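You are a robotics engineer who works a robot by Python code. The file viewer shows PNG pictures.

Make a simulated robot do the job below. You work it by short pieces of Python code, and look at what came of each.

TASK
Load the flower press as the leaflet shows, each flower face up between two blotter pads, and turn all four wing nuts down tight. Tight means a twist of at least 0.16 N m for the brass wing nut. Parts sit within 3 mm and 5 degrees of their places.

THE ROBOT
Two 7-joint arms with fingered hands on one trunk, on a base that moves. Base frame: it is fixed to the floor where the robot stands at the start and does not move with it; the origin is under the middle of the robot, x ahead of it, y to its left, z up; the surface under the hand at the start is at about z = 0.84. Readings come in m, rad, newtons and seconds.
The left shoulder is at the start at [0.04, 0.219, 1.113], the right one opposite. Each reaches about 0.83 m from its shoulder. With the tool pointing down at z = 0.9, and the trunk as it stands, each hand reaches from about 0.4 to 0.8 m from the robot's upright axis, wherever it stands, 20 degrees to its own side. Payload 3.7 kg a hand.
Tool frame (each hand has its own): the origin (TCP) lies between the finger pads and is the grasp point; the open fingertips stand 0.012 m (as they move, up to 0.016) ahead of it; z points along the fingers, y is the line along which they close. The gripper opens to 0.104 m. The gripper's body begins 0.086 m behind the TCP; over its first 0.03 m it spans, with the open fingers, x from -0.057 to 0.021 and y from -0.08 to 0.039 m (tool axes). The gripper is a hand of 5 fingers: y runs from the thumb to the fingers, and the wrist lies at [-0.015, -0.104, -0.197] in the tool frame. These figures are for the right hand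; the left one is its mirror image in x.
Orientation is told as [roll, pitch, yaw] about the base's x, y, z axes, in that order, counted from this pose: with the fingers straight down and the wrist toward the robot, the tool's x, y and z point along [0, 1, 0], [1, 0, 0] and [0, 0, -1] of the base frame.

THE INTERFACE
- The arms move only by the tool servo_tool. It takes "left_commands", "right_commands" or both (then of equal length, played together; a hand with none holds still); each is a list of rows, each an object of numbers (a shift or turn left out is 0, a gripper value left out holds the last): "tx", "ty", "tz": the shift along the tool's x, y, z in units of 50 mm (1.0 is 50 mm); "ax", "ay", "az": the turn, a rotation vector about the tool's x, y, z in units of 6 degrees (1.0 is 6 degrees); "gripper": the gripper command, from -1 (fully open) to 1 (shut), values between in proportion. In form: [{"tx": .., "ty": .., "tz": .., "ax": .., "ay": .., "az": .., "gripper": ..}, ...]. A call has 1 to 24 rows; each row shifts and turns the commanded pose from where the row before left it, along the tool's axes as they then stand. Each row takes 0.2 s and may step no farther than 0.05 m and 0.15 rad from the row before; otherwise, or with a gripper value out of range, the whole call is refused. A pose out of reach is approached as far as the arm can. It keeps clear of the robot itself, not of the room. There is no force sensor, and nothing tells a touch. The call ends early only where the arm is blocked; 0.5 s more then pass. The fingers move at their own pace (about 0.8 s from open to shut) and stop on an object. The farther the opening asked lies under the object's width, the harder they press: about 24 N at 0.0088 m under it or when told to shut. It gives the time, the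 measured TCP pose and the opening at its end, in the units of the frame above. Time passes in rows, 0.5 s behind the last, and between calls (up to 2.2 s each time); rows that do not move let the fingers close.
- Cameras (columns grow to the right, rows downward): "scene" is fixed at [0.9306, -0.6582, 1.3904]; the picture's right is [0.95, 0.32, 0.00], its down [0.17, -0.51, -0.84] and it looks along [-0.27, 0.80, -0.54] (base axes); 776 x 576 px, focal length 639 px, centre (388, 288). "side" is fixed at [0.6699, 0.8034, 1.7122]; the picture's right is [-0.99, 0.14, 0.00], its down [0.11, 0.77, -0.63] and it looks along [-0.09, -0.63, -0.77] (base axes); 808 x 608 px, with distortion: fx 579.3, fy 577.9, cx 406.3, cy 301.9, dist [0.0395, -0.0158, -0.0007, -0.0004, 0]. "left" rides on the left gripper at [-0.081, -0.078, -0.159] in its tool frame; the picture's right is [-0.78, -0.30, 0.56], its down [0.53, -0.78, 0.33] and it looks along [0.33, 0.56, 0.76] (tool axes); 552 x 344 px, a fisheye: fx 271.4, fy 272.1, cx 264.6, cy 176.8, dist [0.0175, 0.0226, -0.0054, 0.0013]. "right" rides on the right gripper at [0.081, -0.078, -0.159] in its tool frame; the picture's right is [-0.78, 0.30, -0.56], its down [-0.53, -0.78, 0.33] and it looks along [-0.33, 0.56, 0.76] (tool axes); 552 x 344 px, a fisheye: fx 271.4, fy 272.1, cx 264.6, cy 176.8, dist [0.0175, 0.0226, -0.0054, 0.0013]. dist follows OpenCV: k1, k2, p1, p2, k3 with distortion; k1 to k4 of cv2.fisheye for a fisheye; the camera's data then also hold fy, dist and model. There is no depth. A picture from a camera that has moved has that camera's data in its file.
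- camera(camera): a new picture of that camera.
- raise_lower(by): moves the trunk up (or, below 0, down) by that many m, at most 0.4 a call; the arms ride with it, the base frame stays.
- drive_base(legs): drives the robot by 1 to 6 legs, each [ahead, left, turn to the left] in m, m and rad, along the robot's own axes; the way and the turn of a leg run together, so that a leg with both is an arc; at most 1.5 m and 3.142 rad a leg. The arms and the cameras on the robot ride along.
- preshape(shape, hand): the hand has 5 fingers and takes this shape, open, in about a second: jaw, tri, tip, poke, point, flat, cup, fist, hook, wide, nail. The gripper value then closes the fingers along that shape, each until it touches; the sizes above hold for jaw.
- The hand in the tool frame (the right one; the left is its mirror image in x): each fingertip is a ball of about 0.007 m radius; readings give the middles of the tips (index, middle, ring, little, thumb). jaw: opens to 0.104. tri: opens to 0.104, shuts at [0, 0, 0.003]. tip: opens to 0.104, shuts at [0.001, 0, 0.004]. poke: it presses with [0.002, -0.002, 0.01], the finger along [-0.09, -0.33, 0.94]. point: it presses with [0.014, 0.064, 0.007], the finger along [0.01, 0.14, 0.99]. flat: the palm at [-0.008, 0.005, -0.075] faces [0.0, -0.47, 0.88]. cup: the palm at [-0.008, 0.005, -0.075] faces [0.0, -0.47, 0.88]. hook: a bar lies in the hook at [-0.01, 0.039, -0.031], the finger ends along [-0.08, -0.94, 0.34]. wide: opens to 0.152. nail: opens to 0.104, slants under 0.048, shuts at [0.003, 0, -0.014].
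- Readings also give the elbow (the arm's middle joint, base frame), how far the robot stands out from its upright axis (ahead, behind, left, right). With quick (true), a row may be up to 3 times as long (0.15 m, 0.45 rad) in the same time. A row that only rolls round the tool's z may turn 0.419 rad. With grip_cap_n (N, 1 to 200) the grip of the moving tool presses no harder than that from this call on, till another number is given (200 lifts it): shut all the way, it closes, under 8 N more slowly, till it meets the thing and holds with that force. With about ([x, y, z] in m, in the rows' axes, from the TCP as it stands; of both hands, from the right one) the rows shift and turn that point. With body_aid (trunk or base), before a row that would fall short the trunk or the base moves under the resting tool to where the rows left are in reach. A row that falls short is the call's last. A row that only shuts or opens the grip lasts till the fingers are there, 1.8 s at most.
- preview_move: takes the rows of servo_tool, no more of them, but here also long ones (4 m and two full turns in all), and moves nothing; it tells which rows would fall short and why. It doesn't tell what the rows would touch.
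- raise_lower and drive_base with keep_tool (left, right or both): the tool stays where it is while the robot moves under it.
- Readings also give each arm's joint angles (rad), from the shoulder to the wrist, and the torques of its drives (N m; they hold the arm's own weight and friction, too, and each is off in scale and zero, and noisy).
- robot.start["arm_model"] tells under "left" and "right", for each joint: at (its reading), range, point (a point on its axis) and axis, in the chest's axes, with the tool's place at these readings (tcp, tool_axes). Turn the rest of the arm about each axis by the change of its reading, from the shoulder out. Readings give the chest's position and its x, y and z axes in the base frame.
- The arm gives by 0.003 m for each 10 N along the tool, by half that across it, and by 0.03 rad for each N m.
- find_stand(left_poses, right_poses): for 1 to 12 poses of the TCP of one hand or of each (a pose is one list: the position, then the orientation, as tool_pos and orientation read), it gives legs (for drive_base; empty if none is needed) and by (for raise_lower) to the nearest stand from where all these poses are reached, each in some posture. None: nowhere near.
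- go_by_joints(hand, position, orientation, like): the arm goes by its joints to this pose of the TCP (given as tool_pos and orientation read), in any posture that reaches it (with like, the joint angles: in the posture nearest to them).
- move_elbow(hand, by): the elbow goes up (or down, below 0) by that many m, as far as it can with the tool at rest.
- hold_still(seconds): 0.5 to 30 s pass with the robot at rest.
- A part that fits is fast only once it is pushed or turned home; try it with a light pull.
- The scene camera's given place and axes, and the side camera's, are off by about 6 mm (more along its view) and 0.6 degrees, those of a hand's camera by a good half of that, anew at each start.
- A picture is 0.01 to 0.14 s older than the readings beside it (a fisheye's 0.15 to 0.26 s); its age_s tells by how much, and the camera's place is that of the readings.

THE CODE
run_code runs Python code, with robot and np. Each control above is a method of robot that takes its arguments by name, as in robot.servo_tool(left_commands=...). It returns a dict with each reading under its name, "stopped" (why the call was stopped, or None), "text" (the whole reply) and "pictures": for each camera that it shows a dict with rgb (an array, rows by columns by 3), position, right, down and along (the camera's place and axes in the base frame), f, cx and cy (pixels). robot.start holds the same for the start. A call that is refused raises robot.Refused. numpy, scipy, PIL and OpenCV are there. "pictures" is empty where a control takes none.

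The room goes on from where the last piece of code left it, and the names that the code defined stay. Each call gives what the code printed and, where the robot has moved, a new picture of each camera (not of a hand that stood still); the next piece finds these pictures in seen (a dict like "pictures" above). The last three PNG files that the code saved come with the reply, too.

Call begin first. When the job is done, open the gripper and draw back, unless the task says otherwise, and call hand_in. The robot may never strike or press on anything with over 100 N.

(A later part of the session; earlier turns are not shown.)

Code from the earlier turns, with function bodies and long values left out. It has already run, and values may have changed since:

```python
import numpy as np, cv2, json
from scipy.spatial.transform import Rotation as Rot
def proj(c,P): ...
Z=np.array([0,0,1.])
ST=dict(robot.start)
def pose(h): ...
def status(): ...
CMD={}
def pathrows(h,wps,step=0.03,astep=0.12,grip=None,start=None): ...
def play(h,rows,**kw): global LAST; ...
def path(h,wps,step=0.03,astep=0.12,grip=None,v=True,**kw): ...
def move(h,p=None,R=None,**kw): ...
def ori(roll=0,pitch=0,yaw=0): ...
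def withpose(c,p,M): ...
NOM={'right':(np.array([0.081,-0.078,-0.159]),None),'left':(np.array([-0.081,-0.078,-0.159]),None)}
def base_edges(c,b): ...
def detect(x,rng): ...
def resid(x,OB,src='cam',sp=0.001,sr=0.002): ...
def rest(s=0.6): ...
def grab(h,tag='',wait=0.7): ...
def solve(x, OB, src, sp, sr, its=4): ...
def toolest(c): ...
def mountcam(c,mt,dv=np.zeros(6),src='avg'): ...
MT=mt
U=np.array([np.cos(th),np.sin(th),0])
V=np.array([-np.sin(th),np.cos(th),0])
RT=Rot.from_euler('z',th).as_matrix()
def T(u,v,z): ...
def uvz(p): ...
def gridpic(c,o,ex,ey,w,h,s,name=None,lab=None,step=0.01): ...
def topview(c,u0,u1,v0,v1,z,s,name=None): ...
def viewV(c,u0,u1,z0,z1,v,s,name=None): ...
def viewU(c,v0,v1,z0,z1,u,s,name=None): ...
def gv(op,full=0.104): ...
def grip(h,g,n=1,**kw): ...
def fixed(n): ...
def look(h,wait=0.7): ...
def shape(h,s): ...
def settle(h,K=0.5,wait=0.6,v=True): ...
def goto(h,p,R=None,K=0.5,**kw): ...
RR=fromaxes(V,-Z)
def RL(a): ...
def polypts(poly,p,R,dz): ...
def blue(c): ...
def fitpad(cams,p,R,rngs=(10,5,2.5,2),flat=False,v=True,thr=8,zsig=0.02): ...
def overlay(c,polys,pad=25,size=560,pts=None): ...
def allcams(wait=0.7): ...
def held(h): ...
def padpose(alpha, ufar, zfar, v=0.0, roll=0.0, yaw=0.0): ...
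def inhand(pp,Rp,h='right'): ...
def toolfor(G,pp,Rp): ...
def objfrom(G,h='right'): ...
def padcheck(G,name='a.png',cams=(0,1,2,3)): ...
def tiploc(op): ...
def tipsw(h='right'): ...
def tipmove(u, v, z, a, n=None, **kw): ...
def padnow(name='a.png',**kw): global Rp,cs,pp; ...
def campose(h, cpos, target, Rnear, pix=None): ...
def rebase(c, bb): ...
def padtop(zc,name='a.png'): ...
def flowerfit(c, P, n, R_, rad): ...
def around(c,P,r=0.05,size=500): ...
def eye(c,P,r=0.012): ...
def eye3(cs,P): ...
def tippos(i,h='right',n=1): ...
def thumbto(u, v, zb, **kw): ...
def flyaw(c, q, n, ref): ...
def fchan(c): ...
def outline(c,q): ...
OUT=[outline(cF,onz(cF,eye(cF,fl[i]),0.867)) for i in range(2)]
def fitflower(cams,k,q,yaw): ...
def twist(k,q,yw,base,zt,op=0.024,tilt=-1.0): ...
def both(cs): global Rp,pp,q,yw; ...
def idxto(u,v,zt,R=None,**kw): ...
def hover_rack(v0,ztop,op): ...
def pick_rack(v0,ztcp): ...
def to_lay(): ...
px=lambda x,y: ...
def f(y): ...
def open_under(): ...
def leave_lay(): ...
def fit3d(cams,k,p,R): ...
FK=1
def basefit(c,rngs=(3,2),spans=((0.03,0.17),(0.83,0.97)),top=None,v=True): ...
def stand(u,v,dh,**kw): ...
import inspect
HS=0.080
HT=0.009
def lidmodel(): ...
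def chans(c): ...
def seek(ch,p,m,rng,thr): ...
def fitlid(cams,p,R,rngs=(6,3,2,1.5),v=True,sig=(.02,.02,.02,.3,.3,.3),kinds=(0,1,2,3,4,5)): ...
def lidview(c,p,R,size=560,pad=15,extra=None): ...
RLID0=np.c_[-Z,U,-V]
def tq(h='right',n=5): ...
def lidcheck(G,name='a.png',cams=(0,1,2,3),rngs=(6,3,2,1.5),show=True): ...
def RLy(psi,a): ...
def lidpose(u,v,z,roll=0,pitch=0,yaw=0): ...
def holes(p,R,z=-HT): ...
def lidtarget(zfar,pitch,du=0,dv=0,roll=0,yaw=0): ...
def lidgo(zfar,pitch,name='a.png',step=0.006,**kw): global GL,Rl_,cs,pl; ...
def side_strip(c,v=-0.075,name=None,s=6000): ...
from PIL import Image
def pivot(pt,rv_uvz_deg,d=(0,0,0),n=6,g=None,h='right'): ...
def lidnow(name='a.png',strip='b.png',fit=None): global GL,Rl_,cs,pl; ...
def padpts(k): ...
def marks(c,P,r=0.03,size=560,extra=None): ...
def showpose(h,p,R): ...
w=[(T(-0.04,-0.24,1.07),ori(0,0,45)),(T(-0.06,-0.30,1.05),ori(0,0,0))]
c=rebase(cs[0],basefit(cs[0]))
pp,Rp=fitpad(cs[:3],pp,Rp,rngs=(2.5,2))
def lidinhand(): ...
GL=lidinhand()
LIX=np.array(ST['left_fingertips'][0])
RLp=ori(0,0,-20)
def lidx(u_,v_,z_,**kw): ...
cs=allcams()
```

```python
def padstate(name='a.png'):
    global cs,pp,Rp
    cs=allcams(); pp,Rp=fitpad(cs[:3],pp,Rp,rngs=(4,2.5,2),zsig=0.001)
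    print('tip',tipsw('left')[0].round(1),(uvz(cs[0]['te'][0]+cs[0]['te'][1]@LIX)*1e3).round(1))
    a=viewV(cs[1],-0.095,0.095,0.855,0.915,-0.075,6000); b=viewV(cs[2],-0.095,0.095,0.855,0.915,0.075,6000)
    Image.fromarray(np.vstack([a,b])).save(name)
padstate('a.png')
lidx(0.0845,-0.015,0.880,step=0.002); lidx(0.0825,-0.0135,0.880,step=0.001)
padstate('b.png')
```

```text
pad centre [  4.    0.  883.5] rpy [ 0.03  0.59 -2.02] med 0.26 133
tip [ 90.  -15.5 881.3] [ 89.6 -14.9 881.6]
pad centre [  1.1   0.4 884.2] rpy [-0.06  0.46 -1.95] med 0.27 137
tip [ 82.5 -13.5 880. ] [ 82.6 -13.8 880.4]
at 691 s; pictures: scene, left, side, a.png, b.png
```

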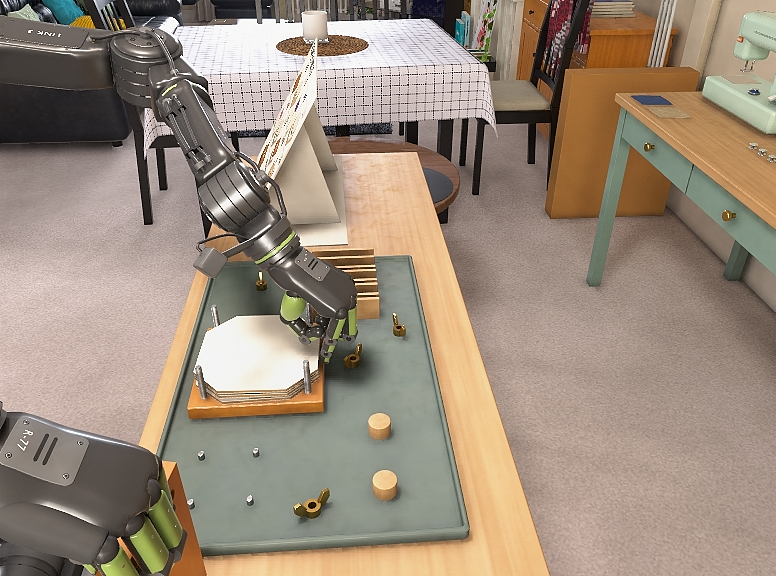

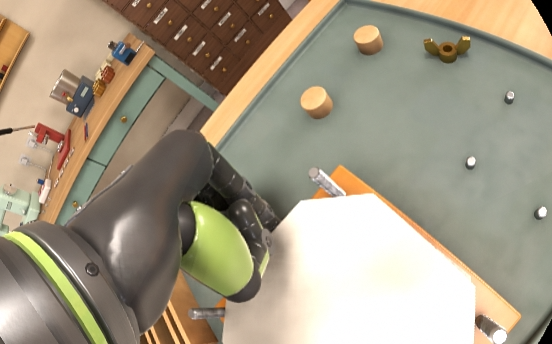

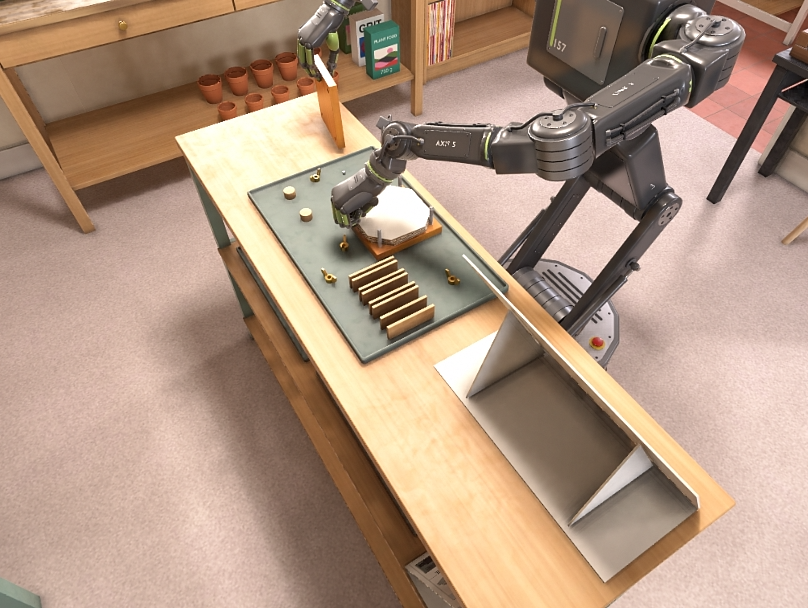

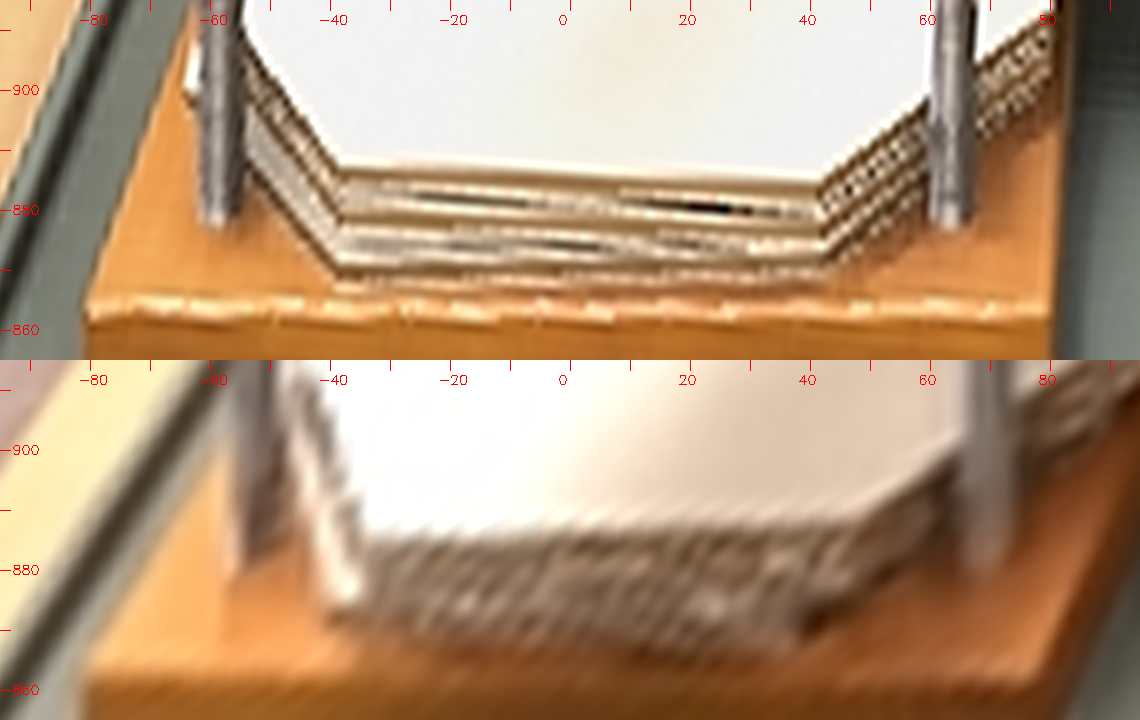

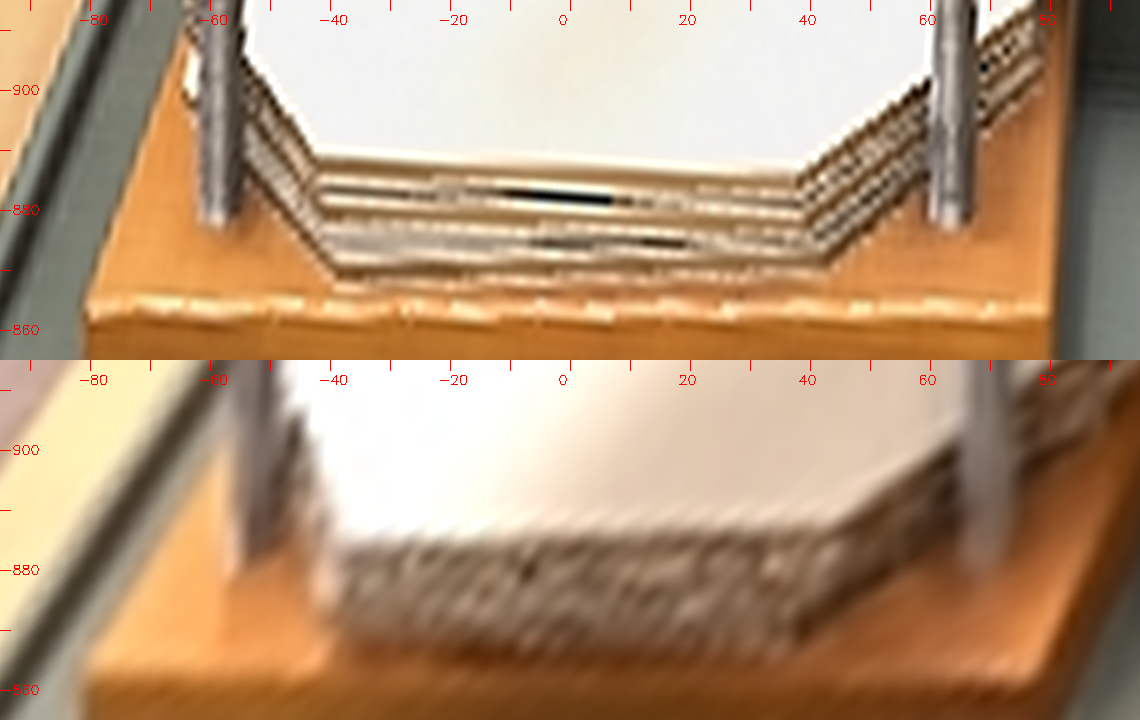

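```python
lidx(0.0815,-0.0130,0.880,step=0.0005)
padstate('a.png')
lidx(0.090,-0.014,0.881,step=0.003); lidx(0.09,-0.01,0.96,step=0.02)
padstate('b.png')
GL=lidinhand(); print(ST['right_fingertips'])
```

```text
pad centre [ -0.7   1.  883.6] rpy [-0.11  0.75 -1.51] med 0.24 132
tip [ 81.5 -13.  880. ] [ 80.9 -12.3 880. ]
pad centre [ -0.1   0.3 883.8] rpy [-0.16  0.61 -1.56] med 0.36 167
tip [ 90. -10. 960.] [ 88.7 -10.1 960.5]
lid in hand [ 4.3 -1.8 71.8] [-0.9  3.9  2.8]
[[0.01, 0.0107, 0.0037], [-0.0112, 0.0102, 0.0039], [-0.0264, 0.0095, -0.0007], [-0.0419, 0.0101, -0.0126], [0.0018, -0.017, 0.0044]]
at 695 s; pictures: scene, left, side, a.png, b.png
```

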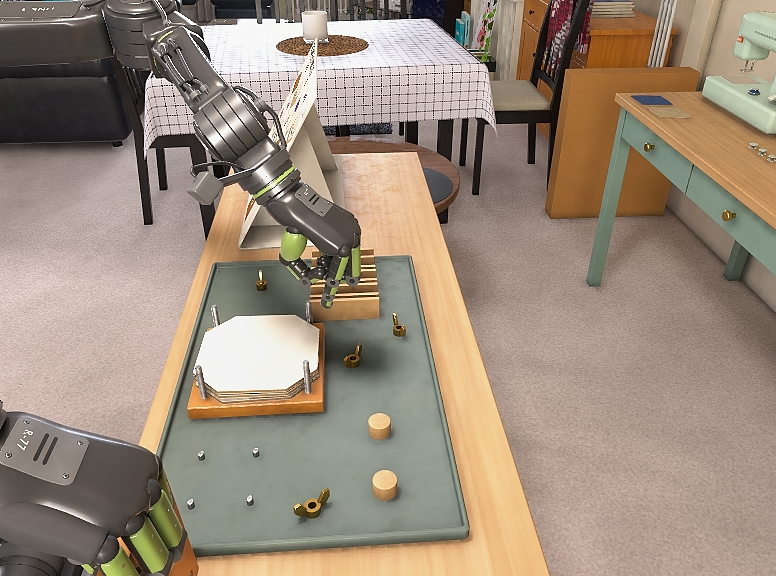

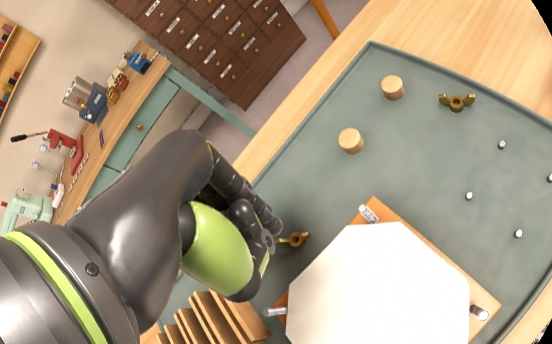

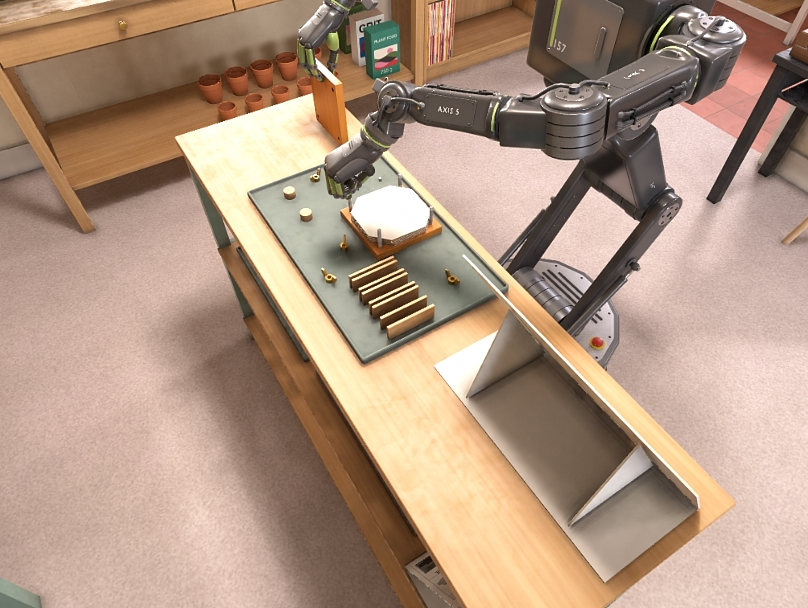

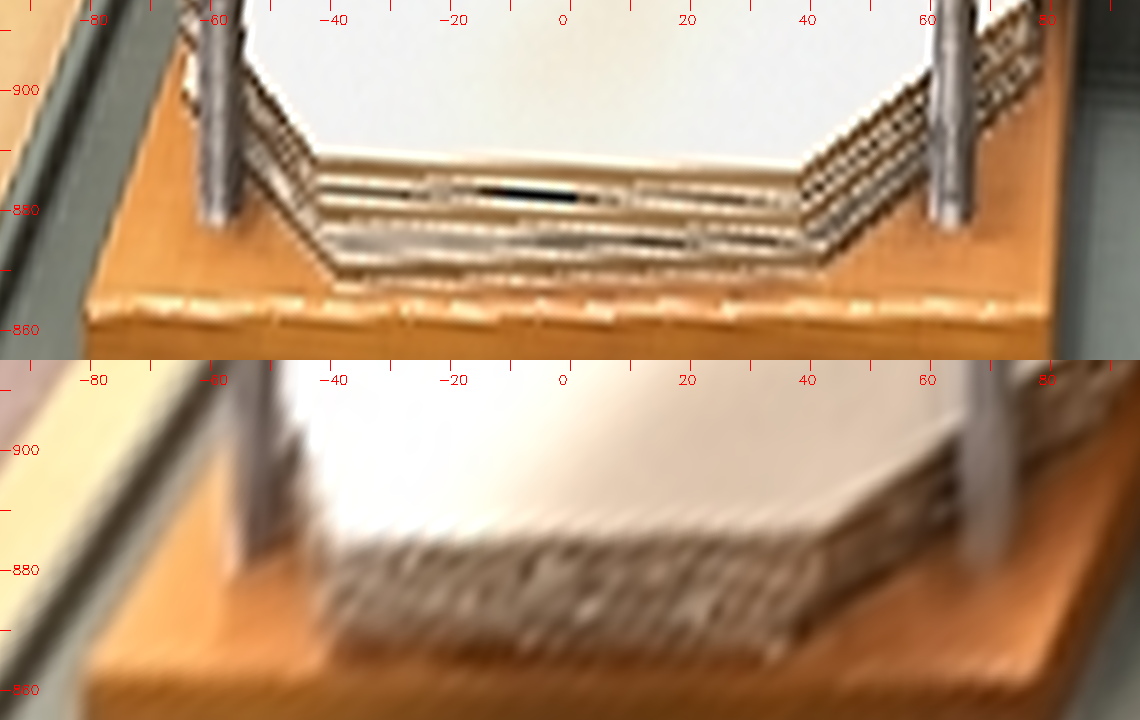

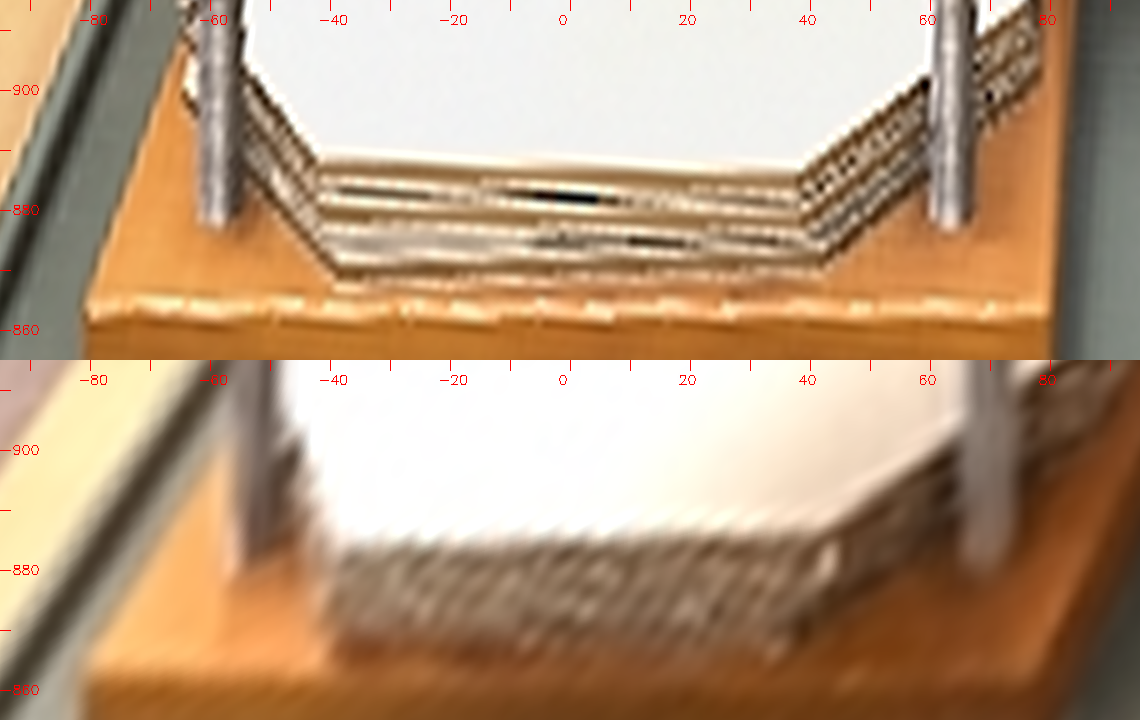

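```python
def lidlow():
    global GL
    c=look('right',0.5); pt,Rt=c['te']; p,R=fitlid([c],pt+Rt@GL[0],Rt@GL[1],rngs=(6,3,2,1.5),v=False); GL=(Rt.T@(p-pt),Rt.T@R)
    Q=np.array([uvz(p+R@[HS,a*HS,b*HT]) for a in(-1,1) for b in(-1,1)])
    print('cmd z',round(CMD['right'][0][2]*1e3,1),'te z',round(pt[2]*1e3,1),'bottom corners z',(Q[:,2]*1e3).round(1),'in hand',(GL[0]*1e3).round(1),np.degrees(Rot.from_matrix(GL[1]@(RR.T@RLID0).T).as_rotvec()).round(1),'n',(RT.T@R[:,2]).round(3))
    return Q
settle('right'); Q=lidlow()
for k in range(3):
    p,R=CMD['right']; move('right',p-0.004*Z,R,step=0.002,v=False); Q=lidlow()
```

```text
right est [ -44.1 -371.5 1002.8] err uvz [ 0.9 -1.5 -2.2] [0.09 0.03 0.17]
cmd z 1003.9 te z 1002.8 bottom corners z [856.5 856.3 845.5 845.3] in hand [ 4.3 -1.7 72.1] [-0.9  3.9  2.8] n [-0.999  0.046 -0.013]
cmd z 999.9 te z 999.0 bottom corners z [852.2 851.9 842.2 841.9] in hand [ 4.1 -1.5 72.2] [-1.1  3.5  3.1] n [-0.999  0.052 -0.018]
cmd z 995.9 te z 996.2 bottom corners z [848.6 848.4 839.9 839.7] in hand [ 3.9 -2.2 72.2] [-0.8  3.1  1.8] n [-0.999  0.03  -0.011]
cmd z 991.9 te z 992.3 bottom corners z [842.9 842.7 838.  837.8] in hand [ 2.6 -2.9 72. ] [-0.7  1.7  1.2] n [-1.     0.02  -0.011]
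at 700 s; pictures: scene, right, side
```

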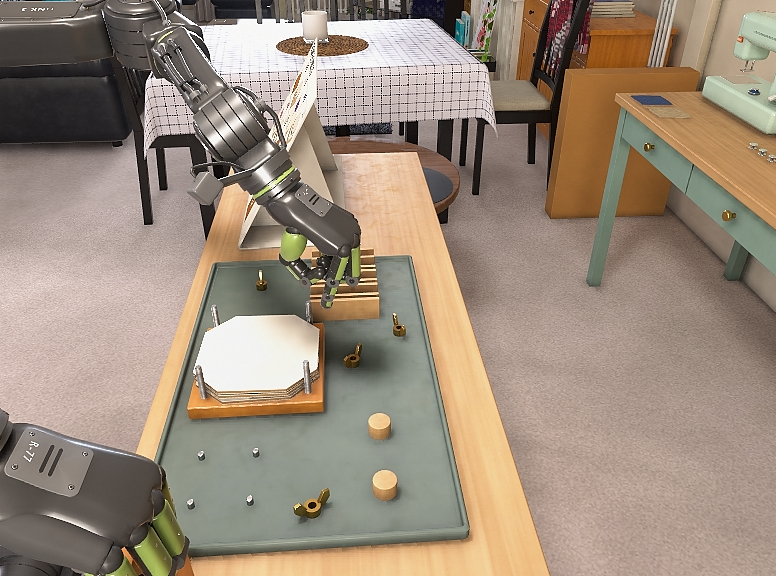

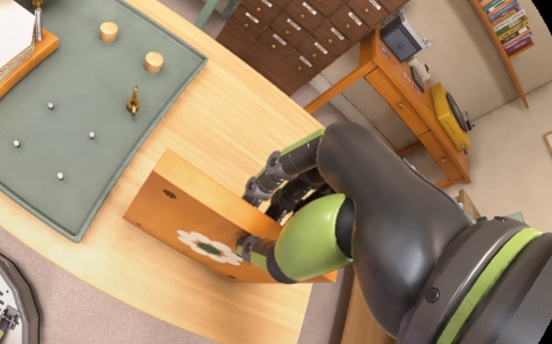

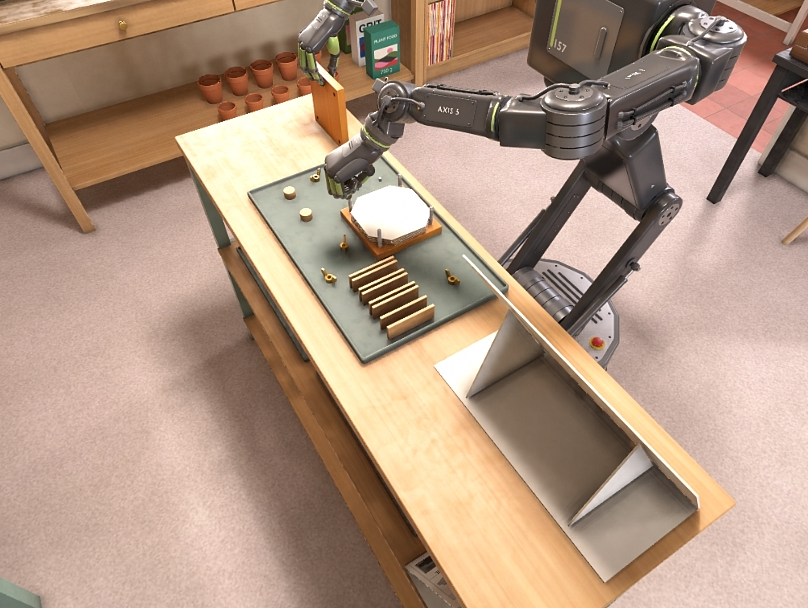

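```python
p,R=CMD['right']; move('right',p-0.003*Z,R,step=0.0015,v=False); Q=lidlow()
play('right',[{'gripper':gv(o)} for o in (0.006,0.006,0.010,0.010,0.014,0.014,0.018,0.018,0.022,0.022,0.027,0.027)])
Q=lidlow(); print(ST['right_opening'],ST['right_fingertips'])
p,R=CMD['right']; move('right',p-0.006*Z-0.0015*U,R,step=0.003,v=False); Q=lidlow()
```

```text
cmd z 988.9 te z 991.7 bottom corners z [841.  840.3 841.  840.3] in hand [-2.6  0.9 71.1] [-2.2 -0.2  8.3] n [-0.989  0.139 -0.04 ]
cmd z 988.9 te z 988.4 bottom corners z [840.  840.  840.2 840.2] in hand [-3.   4.  68.3] [-0.  -0.2  8.1] n [-0.99   0.139 -0.   ]
0.0257 [[0.0057, 0.0219, 0.0047], [-0.0108, 0.0201, 0.0036], [-0.0281, 0.0205, -0.0007], [-0.0421, 0.0231, -0.0123], [-0.0005, -0.0217, 0.0023]]
cmd z 982.9 te z 983.4 bottom corners z [840.6 840.4 840.8 840.6] in hand [-3.8  4.7 62.8] [-0.8 -0.2  8. ] n [-0.99   0.138 -0.013]
at 706 s; pictures: scene, right, side
```

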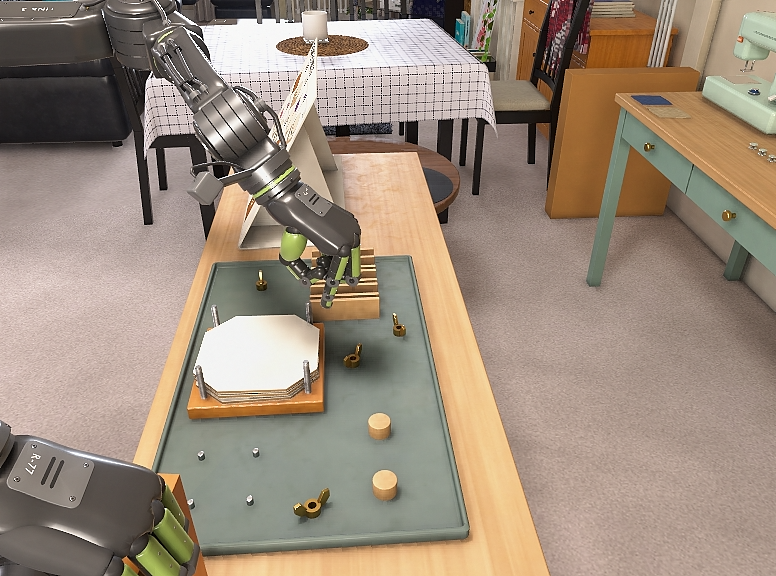

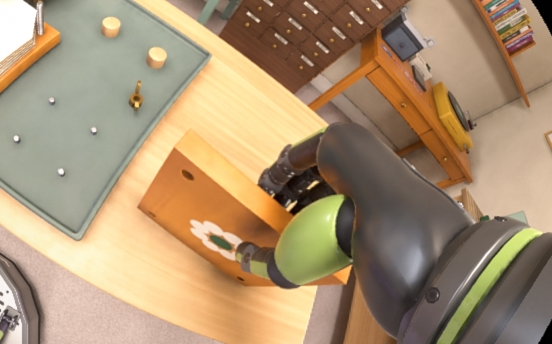

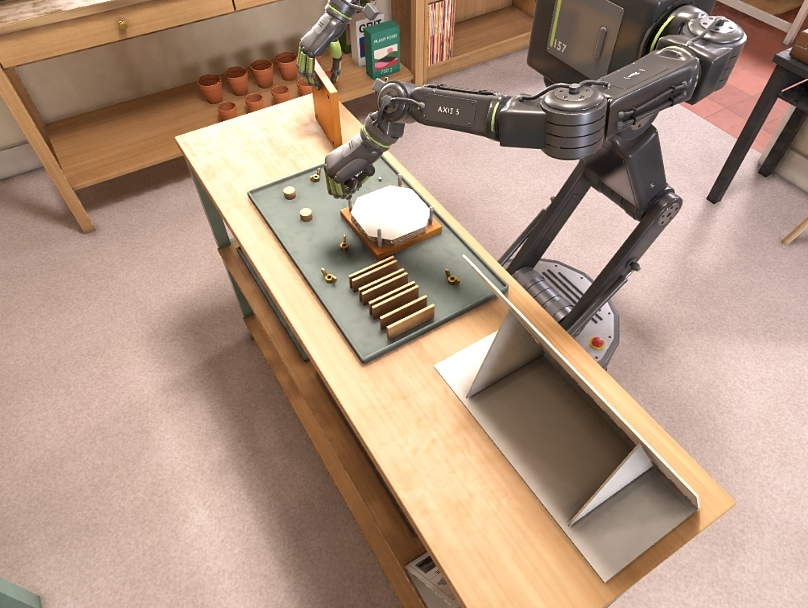

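```python
p,R=CMD['right']; move('right',p+0.004*U-0.002*V,Rot.from_euler('z',np.radians(-6)).as_matrix()@R,step=0.003,grip=gv(0.031),v=False); Q=lidlow()
def lowcam(az,z,dist=0.21,off=28,tilt=0):
    # camera at azimuth az (deg, direction of sight from +U, left positive) from the press centre
    t=U*np.cos(np.radians(az))+V*np.sin(np.radians(az)); d=U*np.cos(np.radians(az+off))+V*np.sin(np.radians(az+off))
    R=np.c_[Z,np.cross(d,Z),d]; R=Rot.from_rotvec(np.radians(tilt)*np.cross(Z,d)).as_matrix()@R
    cp=T(0,0,z)-dist*t; return cp-R@(NOM['left'][0]+MT['left'][:3]),R
for az,dist in((-45,0.215),(0,0.155),(45,0.215)):
    p,R=lowcam(az,0.8735,dist); showpose('left',p,R); print(' wrist',uvz(p+R@[0.015,-0.104,-0.197]).round(3), 'pix',proj(withpose(cs[0],p+R@NOM['left'][0],R@NOM['left'][1]),T(0,0,0.8735)).round())
p,R=lowcam(-45,0.8735,0.215)
w=[(T(-0.02,0.06,1.08),ori(0,-35,-20)),(p+0.12*Z,R),(p,R)]
rows=pathrows('left',w,0.1,0.3)[0]; print(len(rows)); print(robot.preview_move(left_commands=rows)['text'][:500])
```

```text
cmd z 982.9 te z 982.2 bottom corners z [840.4 840.4 840.2 840.2] in hand [-0.4  0.8 61.9] [0.2 0.  1.9] n [-0.991  0.136  0.001]
tcp [-0.021  0.028  0.954] box [-0.166 -0.045  0.93 ] [0.01  0.131 1.012] z axis [ 0.96 -0.29  0.  ] y axis [-0.29 -0.96  0.  ]
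 wrist [-0.179  0.186  0.969] pix [[362. 158.]]
tcp [0.025 0.006 0.954] box [-0.121 -0.12   0.93 ] [0.07  0.071 1.012] z axis [0.88 0.47 0.  ] y axis [ 0.47 -0.88  0.  ]
 wrist [-0.197  0.005  0.969] pix [[362. 158.]]
tcp [-0.028 -0.021  0.954] box [-0.131 -0.166  0.93 ] [0.045 0.01  1.012] z axis [0.29 0.96 0.  ] y axis [ 0.96 -0.29  0.  ]
 wrist [-0.186 -0.179  0.969] pix [[362. 158.]]
11
every row is in reach
left fingertips at the last pose, as now bent (base frame): [[0.541, -0.095, 0.953], [0.491, -0.096, 0.964], [0.483, -0.094, 0.98], [0.476, -0.093, 0.992], [0.497, -0.097, 0.949]]
at 708 s; pictures: scene, right, side
```

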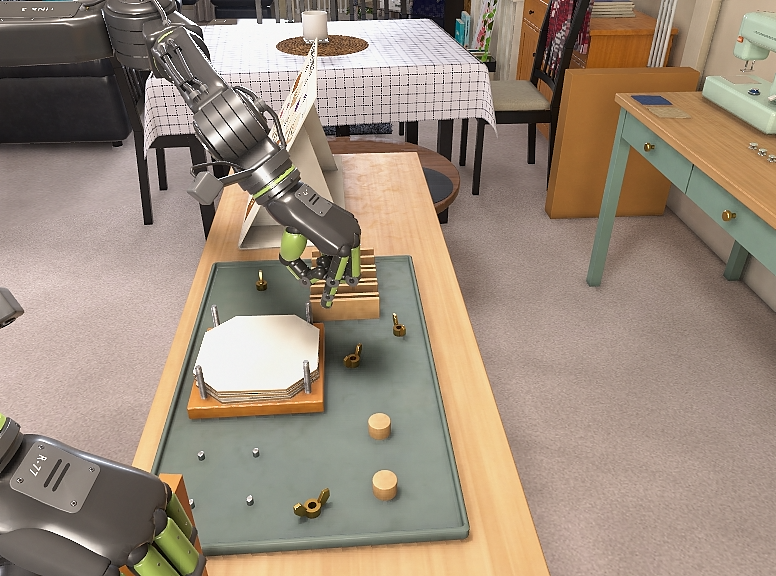

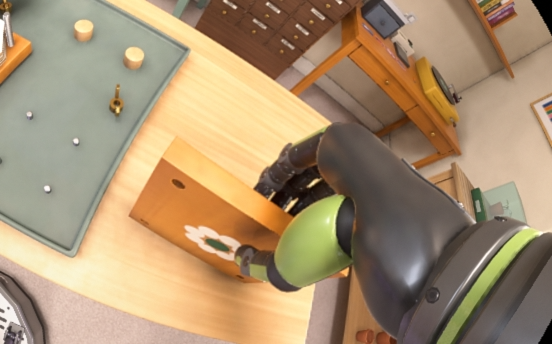

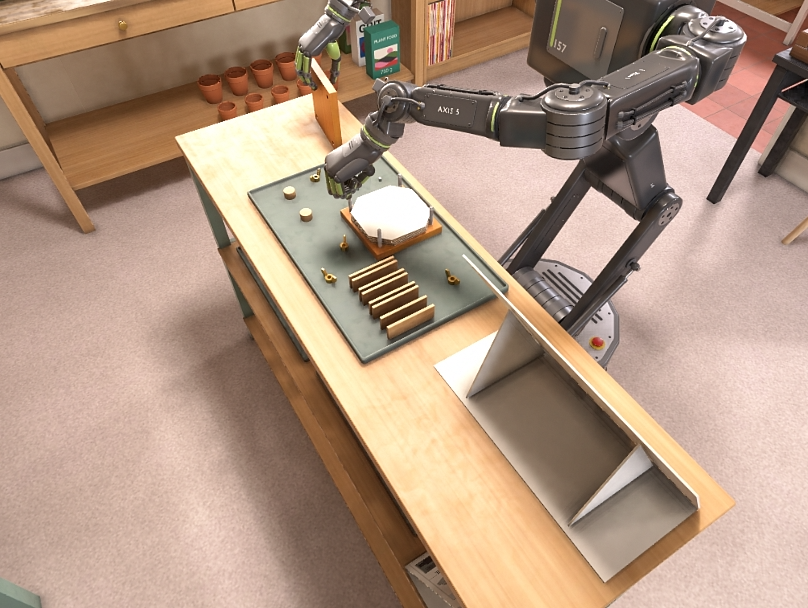

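```python
path('left',w[:2],step=0.03,astep=0.12)
move('left',p+0.035*Z,R,step=0.02); settle('left'); status()
cl=look('left'); print(uvz(cl['position']))
```

```text
left at [ 0.5368 -0.0933  1.0746] err mm [-0.9  1.4  0.4] deg [-0.02  0.16 -0.04] op 0.0
left at [ 0.5365 -0.0943  0.9893] err mm [-1.2  0.4  0.1] deg [-0.09  0.27 -0.04] op 0.0
left est [-21.9  29.5 989.5] err uvz [-1.3  1.   0.3] [ 0.03  0.26 -0.01]
left [ 0.5364 -0.0943  0.9894] [ 89.7  -0.1 -83.5] op 0.0 poke q [ 1.421  0.6   -2.157  2.023 -1.052 -0.798  0.775] elb [0.2139 0.2094 1.1611]
right [ 0.6789 -0.4702  0.9832] [ 0.2 -0.1 17.5] op 0.0308 jaw q [ 0.653  1.492 -0.716  1.955  1.108 -0.997  0.667] elb [ 0.373  -0.7231  1.1934]
base [0.0874, -0.2643, 0.422] chest [0.0899, -0.2675, 1.2128] t 715.2 stopped None
[-0.1536  0.1531  0.9095]
at 716 s; pictures: scene, left, side
```

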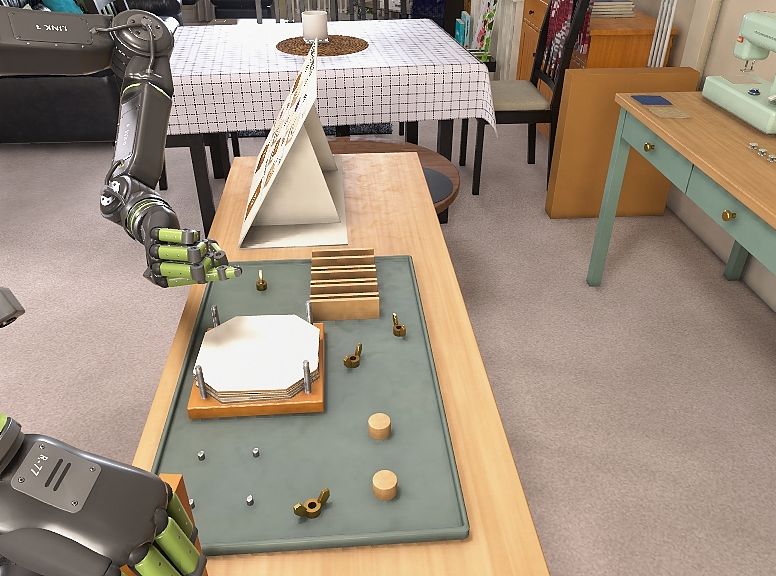

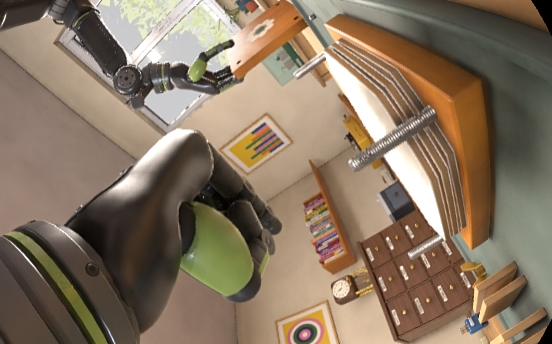

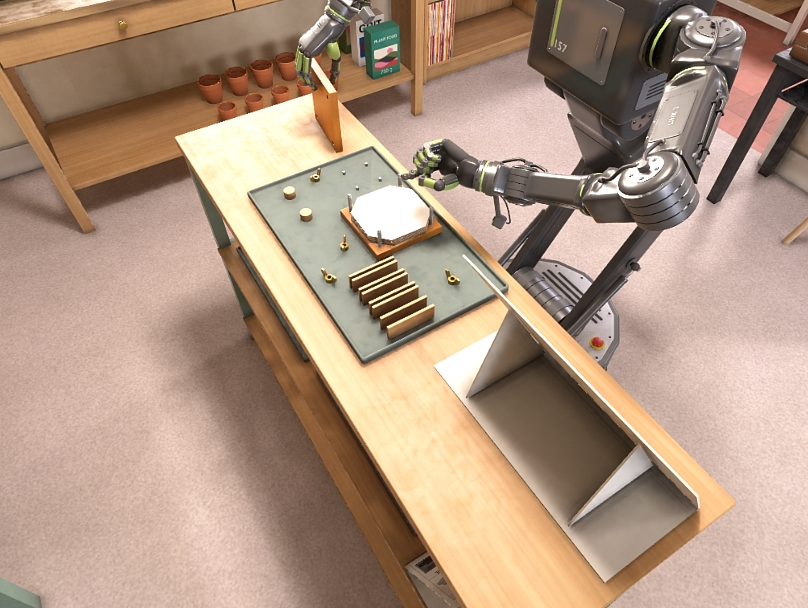

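```python
def gapstrip(c,az,s=7000,z0=0.866,z1=0.889,w=0.075):
    t=U*np.cos(np.radians(az))+V*np.sin(np.radians(az)); r=np.cross(t,Z)
    xs=np.arange(-w,w,1/s); zs=np.arange(z1,z0,-1/s); P=(T(0,0,0)+xs[None,:,None]*r+zs[:,None,None]*Z).reshape(-1,3)
    uv=proj(c,P).reshape(len(zs),len(xs),2).astype(np.float32); im=cv2.remap(np.ascontiguousarray(c['rgb']),uv[...,0],uv[...,1],cv2.INTER_CUBIC)
    for x in np.arange(-w+0.005,w,0.01):
        X=int((x+w)*s); cv2.line(im,(X,0),(X,8),(255,0,0),1); cv2.putText(im,str(int(round(x*1e3))),(X-10,20),0,0.35,(255,0,0),1)
    cv2.putText(im,'z=%.1f'%(c['position'][2]*1e3),(5,im.shape[0]-5),0,0.5,(0,255,255),1)
    return im
GS={}
def gapscan(az,dist,zs):
    out=[]
    for z in zs:
        move('left',*lowcam(az,z,dist),step=0.01,v=False); out.append(look('left'))
    GS[az]=out; return out
o=gapscan(-45,0.215,[0.883,0.881,0.879,0.876,0.874,0.872])
Image.fromarray(np.vstack([gapstrip(c,-45) for c in o])).save('a.png')
```

```text
at 724 s; pictures: scene, left, side, a.png
```

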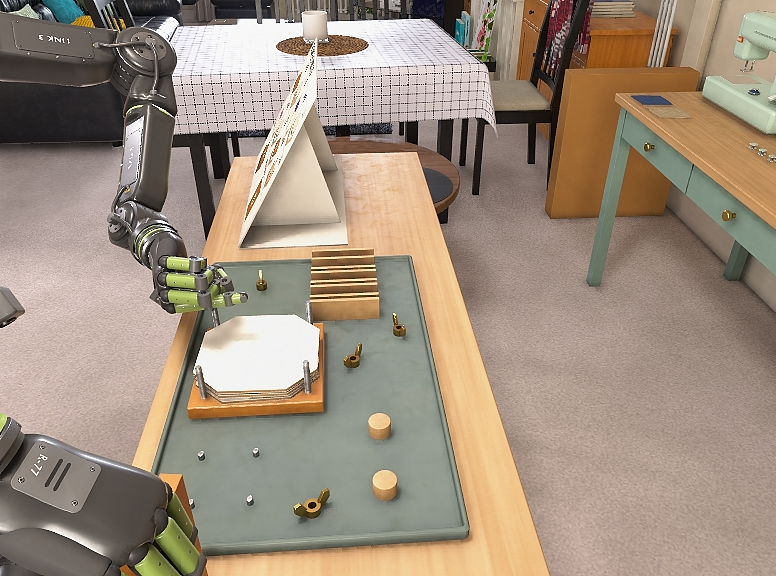

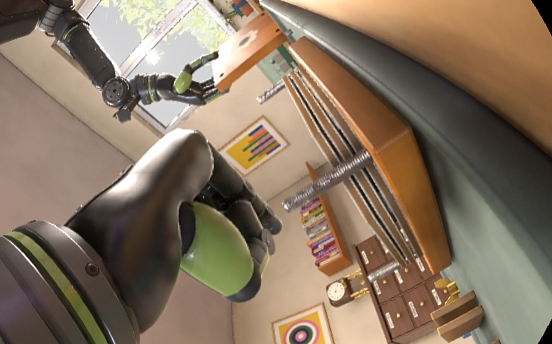

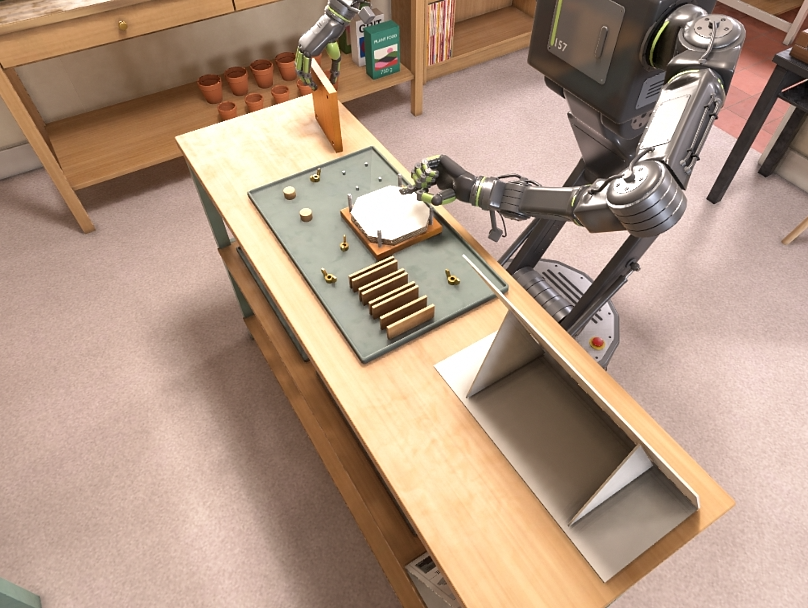

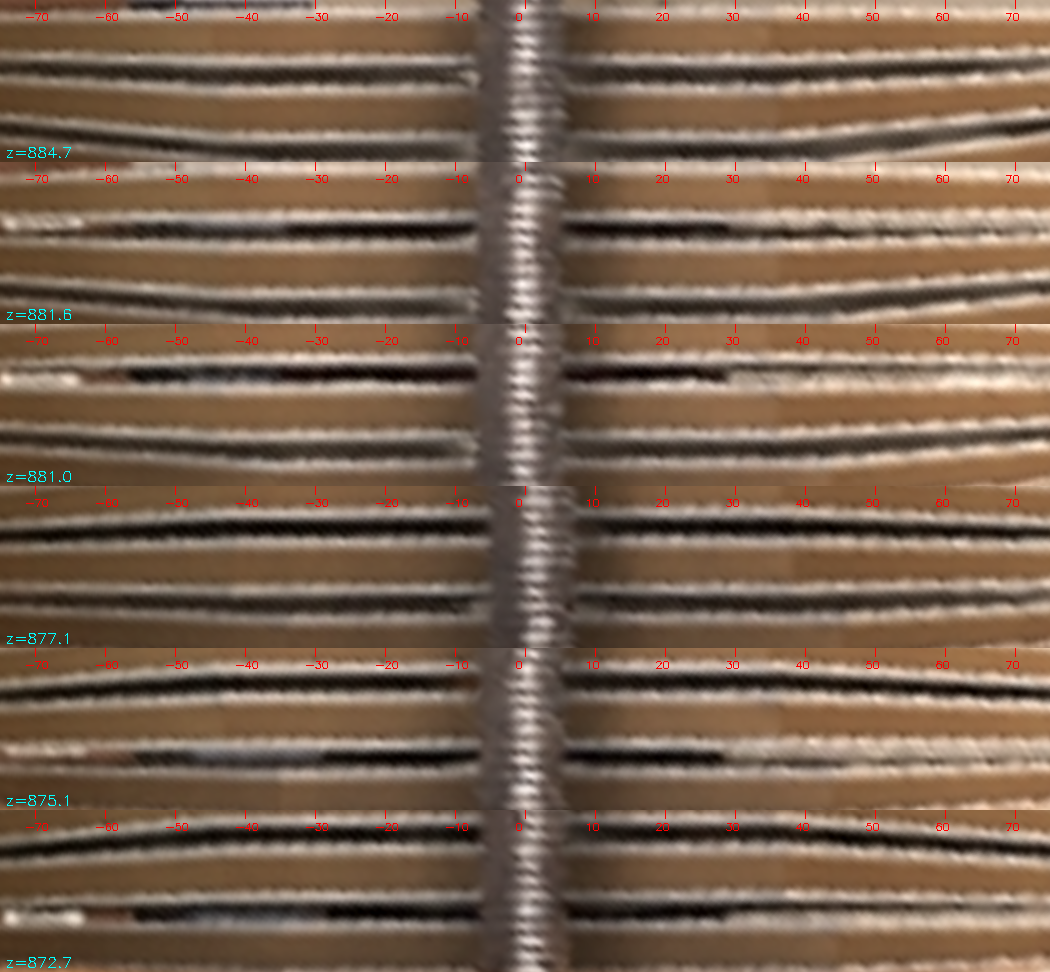

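```python
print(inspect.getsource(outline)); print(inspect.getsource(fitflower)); print(type(OUT),type(FK)); 
try:
    print({k:(np.array(v).shape) for k,v in OUT.items()})
except Exception as e: print(np.array(OUT).shape)
print(FK if not isinstance(FK,np.ndarray) else FK.shape)
w=[lowcam(a,0.90,d) for a,d in((-45,0.215),(-22,0.175),(0,0.165))]
rows=pathrows('left',w+[lowcam(0,0.872,0.165),lowcam(0,0.90,0.165),lowcam(20,0.90,0.175),lowcam(35,0.90,0.2),lowcam(35,0.872,0.2)],0.1,0.3)[0]; print(len(rows)); print(robot.preview_move(left_commands=rows)['text'][:400])
```

```text
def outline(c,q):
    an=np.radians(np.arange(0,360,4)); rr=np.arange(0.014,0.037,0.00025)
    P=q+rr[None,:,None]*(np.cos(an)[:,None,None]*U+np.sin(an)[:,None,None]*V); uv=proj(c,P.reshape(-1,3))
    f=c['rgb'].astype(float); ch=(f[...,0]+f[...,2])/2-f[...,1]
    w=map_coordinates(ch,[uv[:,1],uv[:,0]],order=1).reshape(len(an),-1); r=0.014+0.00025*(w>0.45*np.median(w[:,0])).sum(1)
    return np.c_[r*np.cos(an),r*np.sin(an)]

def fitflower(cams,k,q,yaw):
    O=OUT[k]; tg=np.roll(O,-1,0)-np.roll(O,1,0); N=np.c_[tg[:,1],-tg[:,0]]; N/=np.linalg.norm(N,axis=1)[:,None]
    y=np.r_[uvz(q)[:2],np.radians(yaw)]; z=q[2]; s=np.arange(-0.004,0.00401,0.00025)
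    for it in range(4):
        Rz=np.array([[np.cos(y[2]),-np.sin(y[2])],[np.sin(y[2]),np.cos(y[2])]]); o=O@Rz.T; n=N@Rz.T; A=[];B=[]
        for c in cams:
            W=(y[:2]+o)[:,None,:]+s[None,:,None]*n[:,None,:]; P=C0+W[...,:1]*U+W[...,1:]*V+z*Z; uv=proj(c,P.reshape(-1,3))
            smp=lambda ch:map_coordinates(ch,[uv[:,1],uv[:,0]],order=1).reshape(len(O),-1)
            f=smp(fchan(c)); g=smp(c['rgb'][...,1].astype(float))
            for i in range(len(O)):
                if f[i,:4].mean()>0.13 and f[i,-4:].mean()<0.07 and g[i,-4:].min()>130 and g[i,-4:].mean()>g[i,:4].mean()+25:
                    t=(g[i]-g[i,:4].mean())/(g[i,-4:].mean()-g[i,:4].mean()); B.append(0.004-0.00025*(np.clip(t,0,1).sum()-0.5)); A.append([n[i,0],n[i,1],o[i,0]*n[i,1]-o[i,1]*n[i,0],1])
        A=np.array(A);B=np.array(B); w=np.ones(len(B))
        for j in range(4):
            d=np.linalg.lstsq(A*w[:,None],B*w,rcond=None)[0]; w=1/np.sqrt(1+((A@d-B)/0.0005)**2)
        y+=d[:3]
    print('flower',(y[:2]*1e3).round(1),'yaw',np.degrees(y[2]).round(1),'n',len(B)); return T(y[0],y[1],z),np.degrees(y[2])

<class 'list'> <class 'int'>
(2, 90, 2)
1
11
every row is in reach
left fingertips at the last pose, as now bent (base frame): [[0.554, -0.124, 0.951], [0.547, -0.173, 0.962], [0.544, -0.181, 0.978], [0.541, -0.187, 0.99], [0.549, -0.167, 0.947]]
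at 724 s; pictures: scene, side
```

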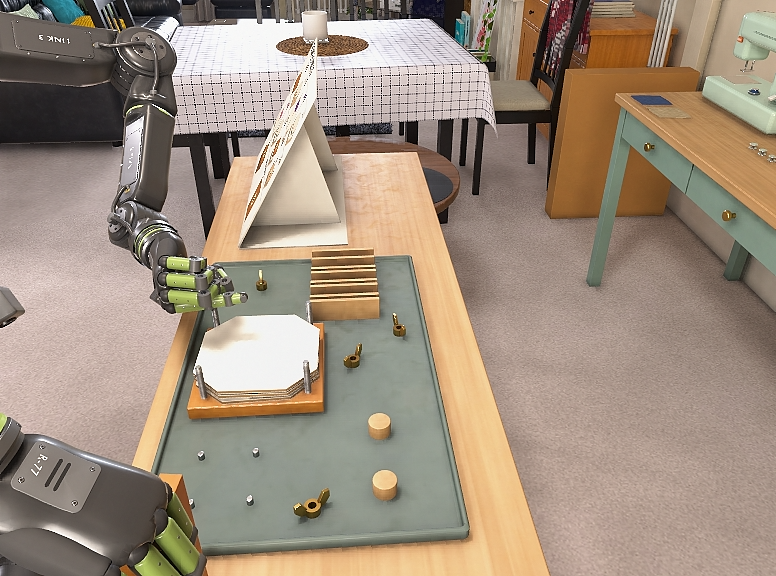

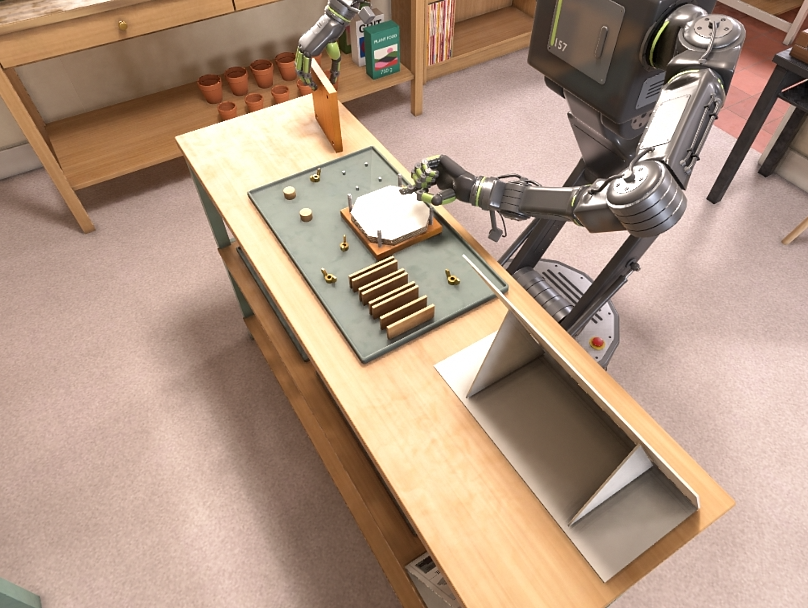

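```python
path('left',w,step=0.025,v=False); settle('left',v=False)
o=gapscan(0,0.165,[0.882,0.8805,0.879,0.875,0.8735,0.872])
Image.fromarray(np.vstack([gapstrip(c,0) for c in o])).save('a.png')
path('left',[lowcam(0,0.90,0.165),lowcam(20,0.90,0.175),lowcam(35,0.90,0.2)],step=0.025,v=False); settle('left',v=False)
o=gapscan(35,0.2,[0.882,0.8805,0.879,0.875,0.8735,0.872])
Image.fromarray(np.vstack([gapstrip(c,35) for c in o])).save('b.png')
def extent(k,az,dist,q,yaw):
    t=np.array([np.cos(np.radians(az)),np.sin(np.radians(az))]); r=np.array([t[1],-t[0]]); y=np.radians(yaw)
    O=np.array(OUT[k])@np.array([[np.cos(y),np.sin(y)],[-np.sin(y),np.cos(y)]])+q; x=(O@r)*dist/(dist+O@t); return (x.min()*1e3).round(1),(x.max()*1e3).round(1)
for k,yw in((0,4.6),(1,0.4)):
    print(k,np.linalg.norm(OUT[k],axis=1).max(),[extent(k,az,d,np.zeros(2),yw) for az,d in((-45,0.215),(0,0.165),(35,0.2))])
```

```text
0 0.029249999999999998 [(np.float64(-29.2), np.float64(29.0)), (np.float64(-27.6), np.float64(29.1)), (np.float64(-29.5), np.float64(28.7))]
1 0.0325 [(np.float64(-32.5), np.float64(32.3)), (np.float64(-32.2), np.float64(32.4)), (np.float64(-32.7), np.float64(31.6))]
at 745 s; pictures: scene, left, side, a.png, b.png
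```

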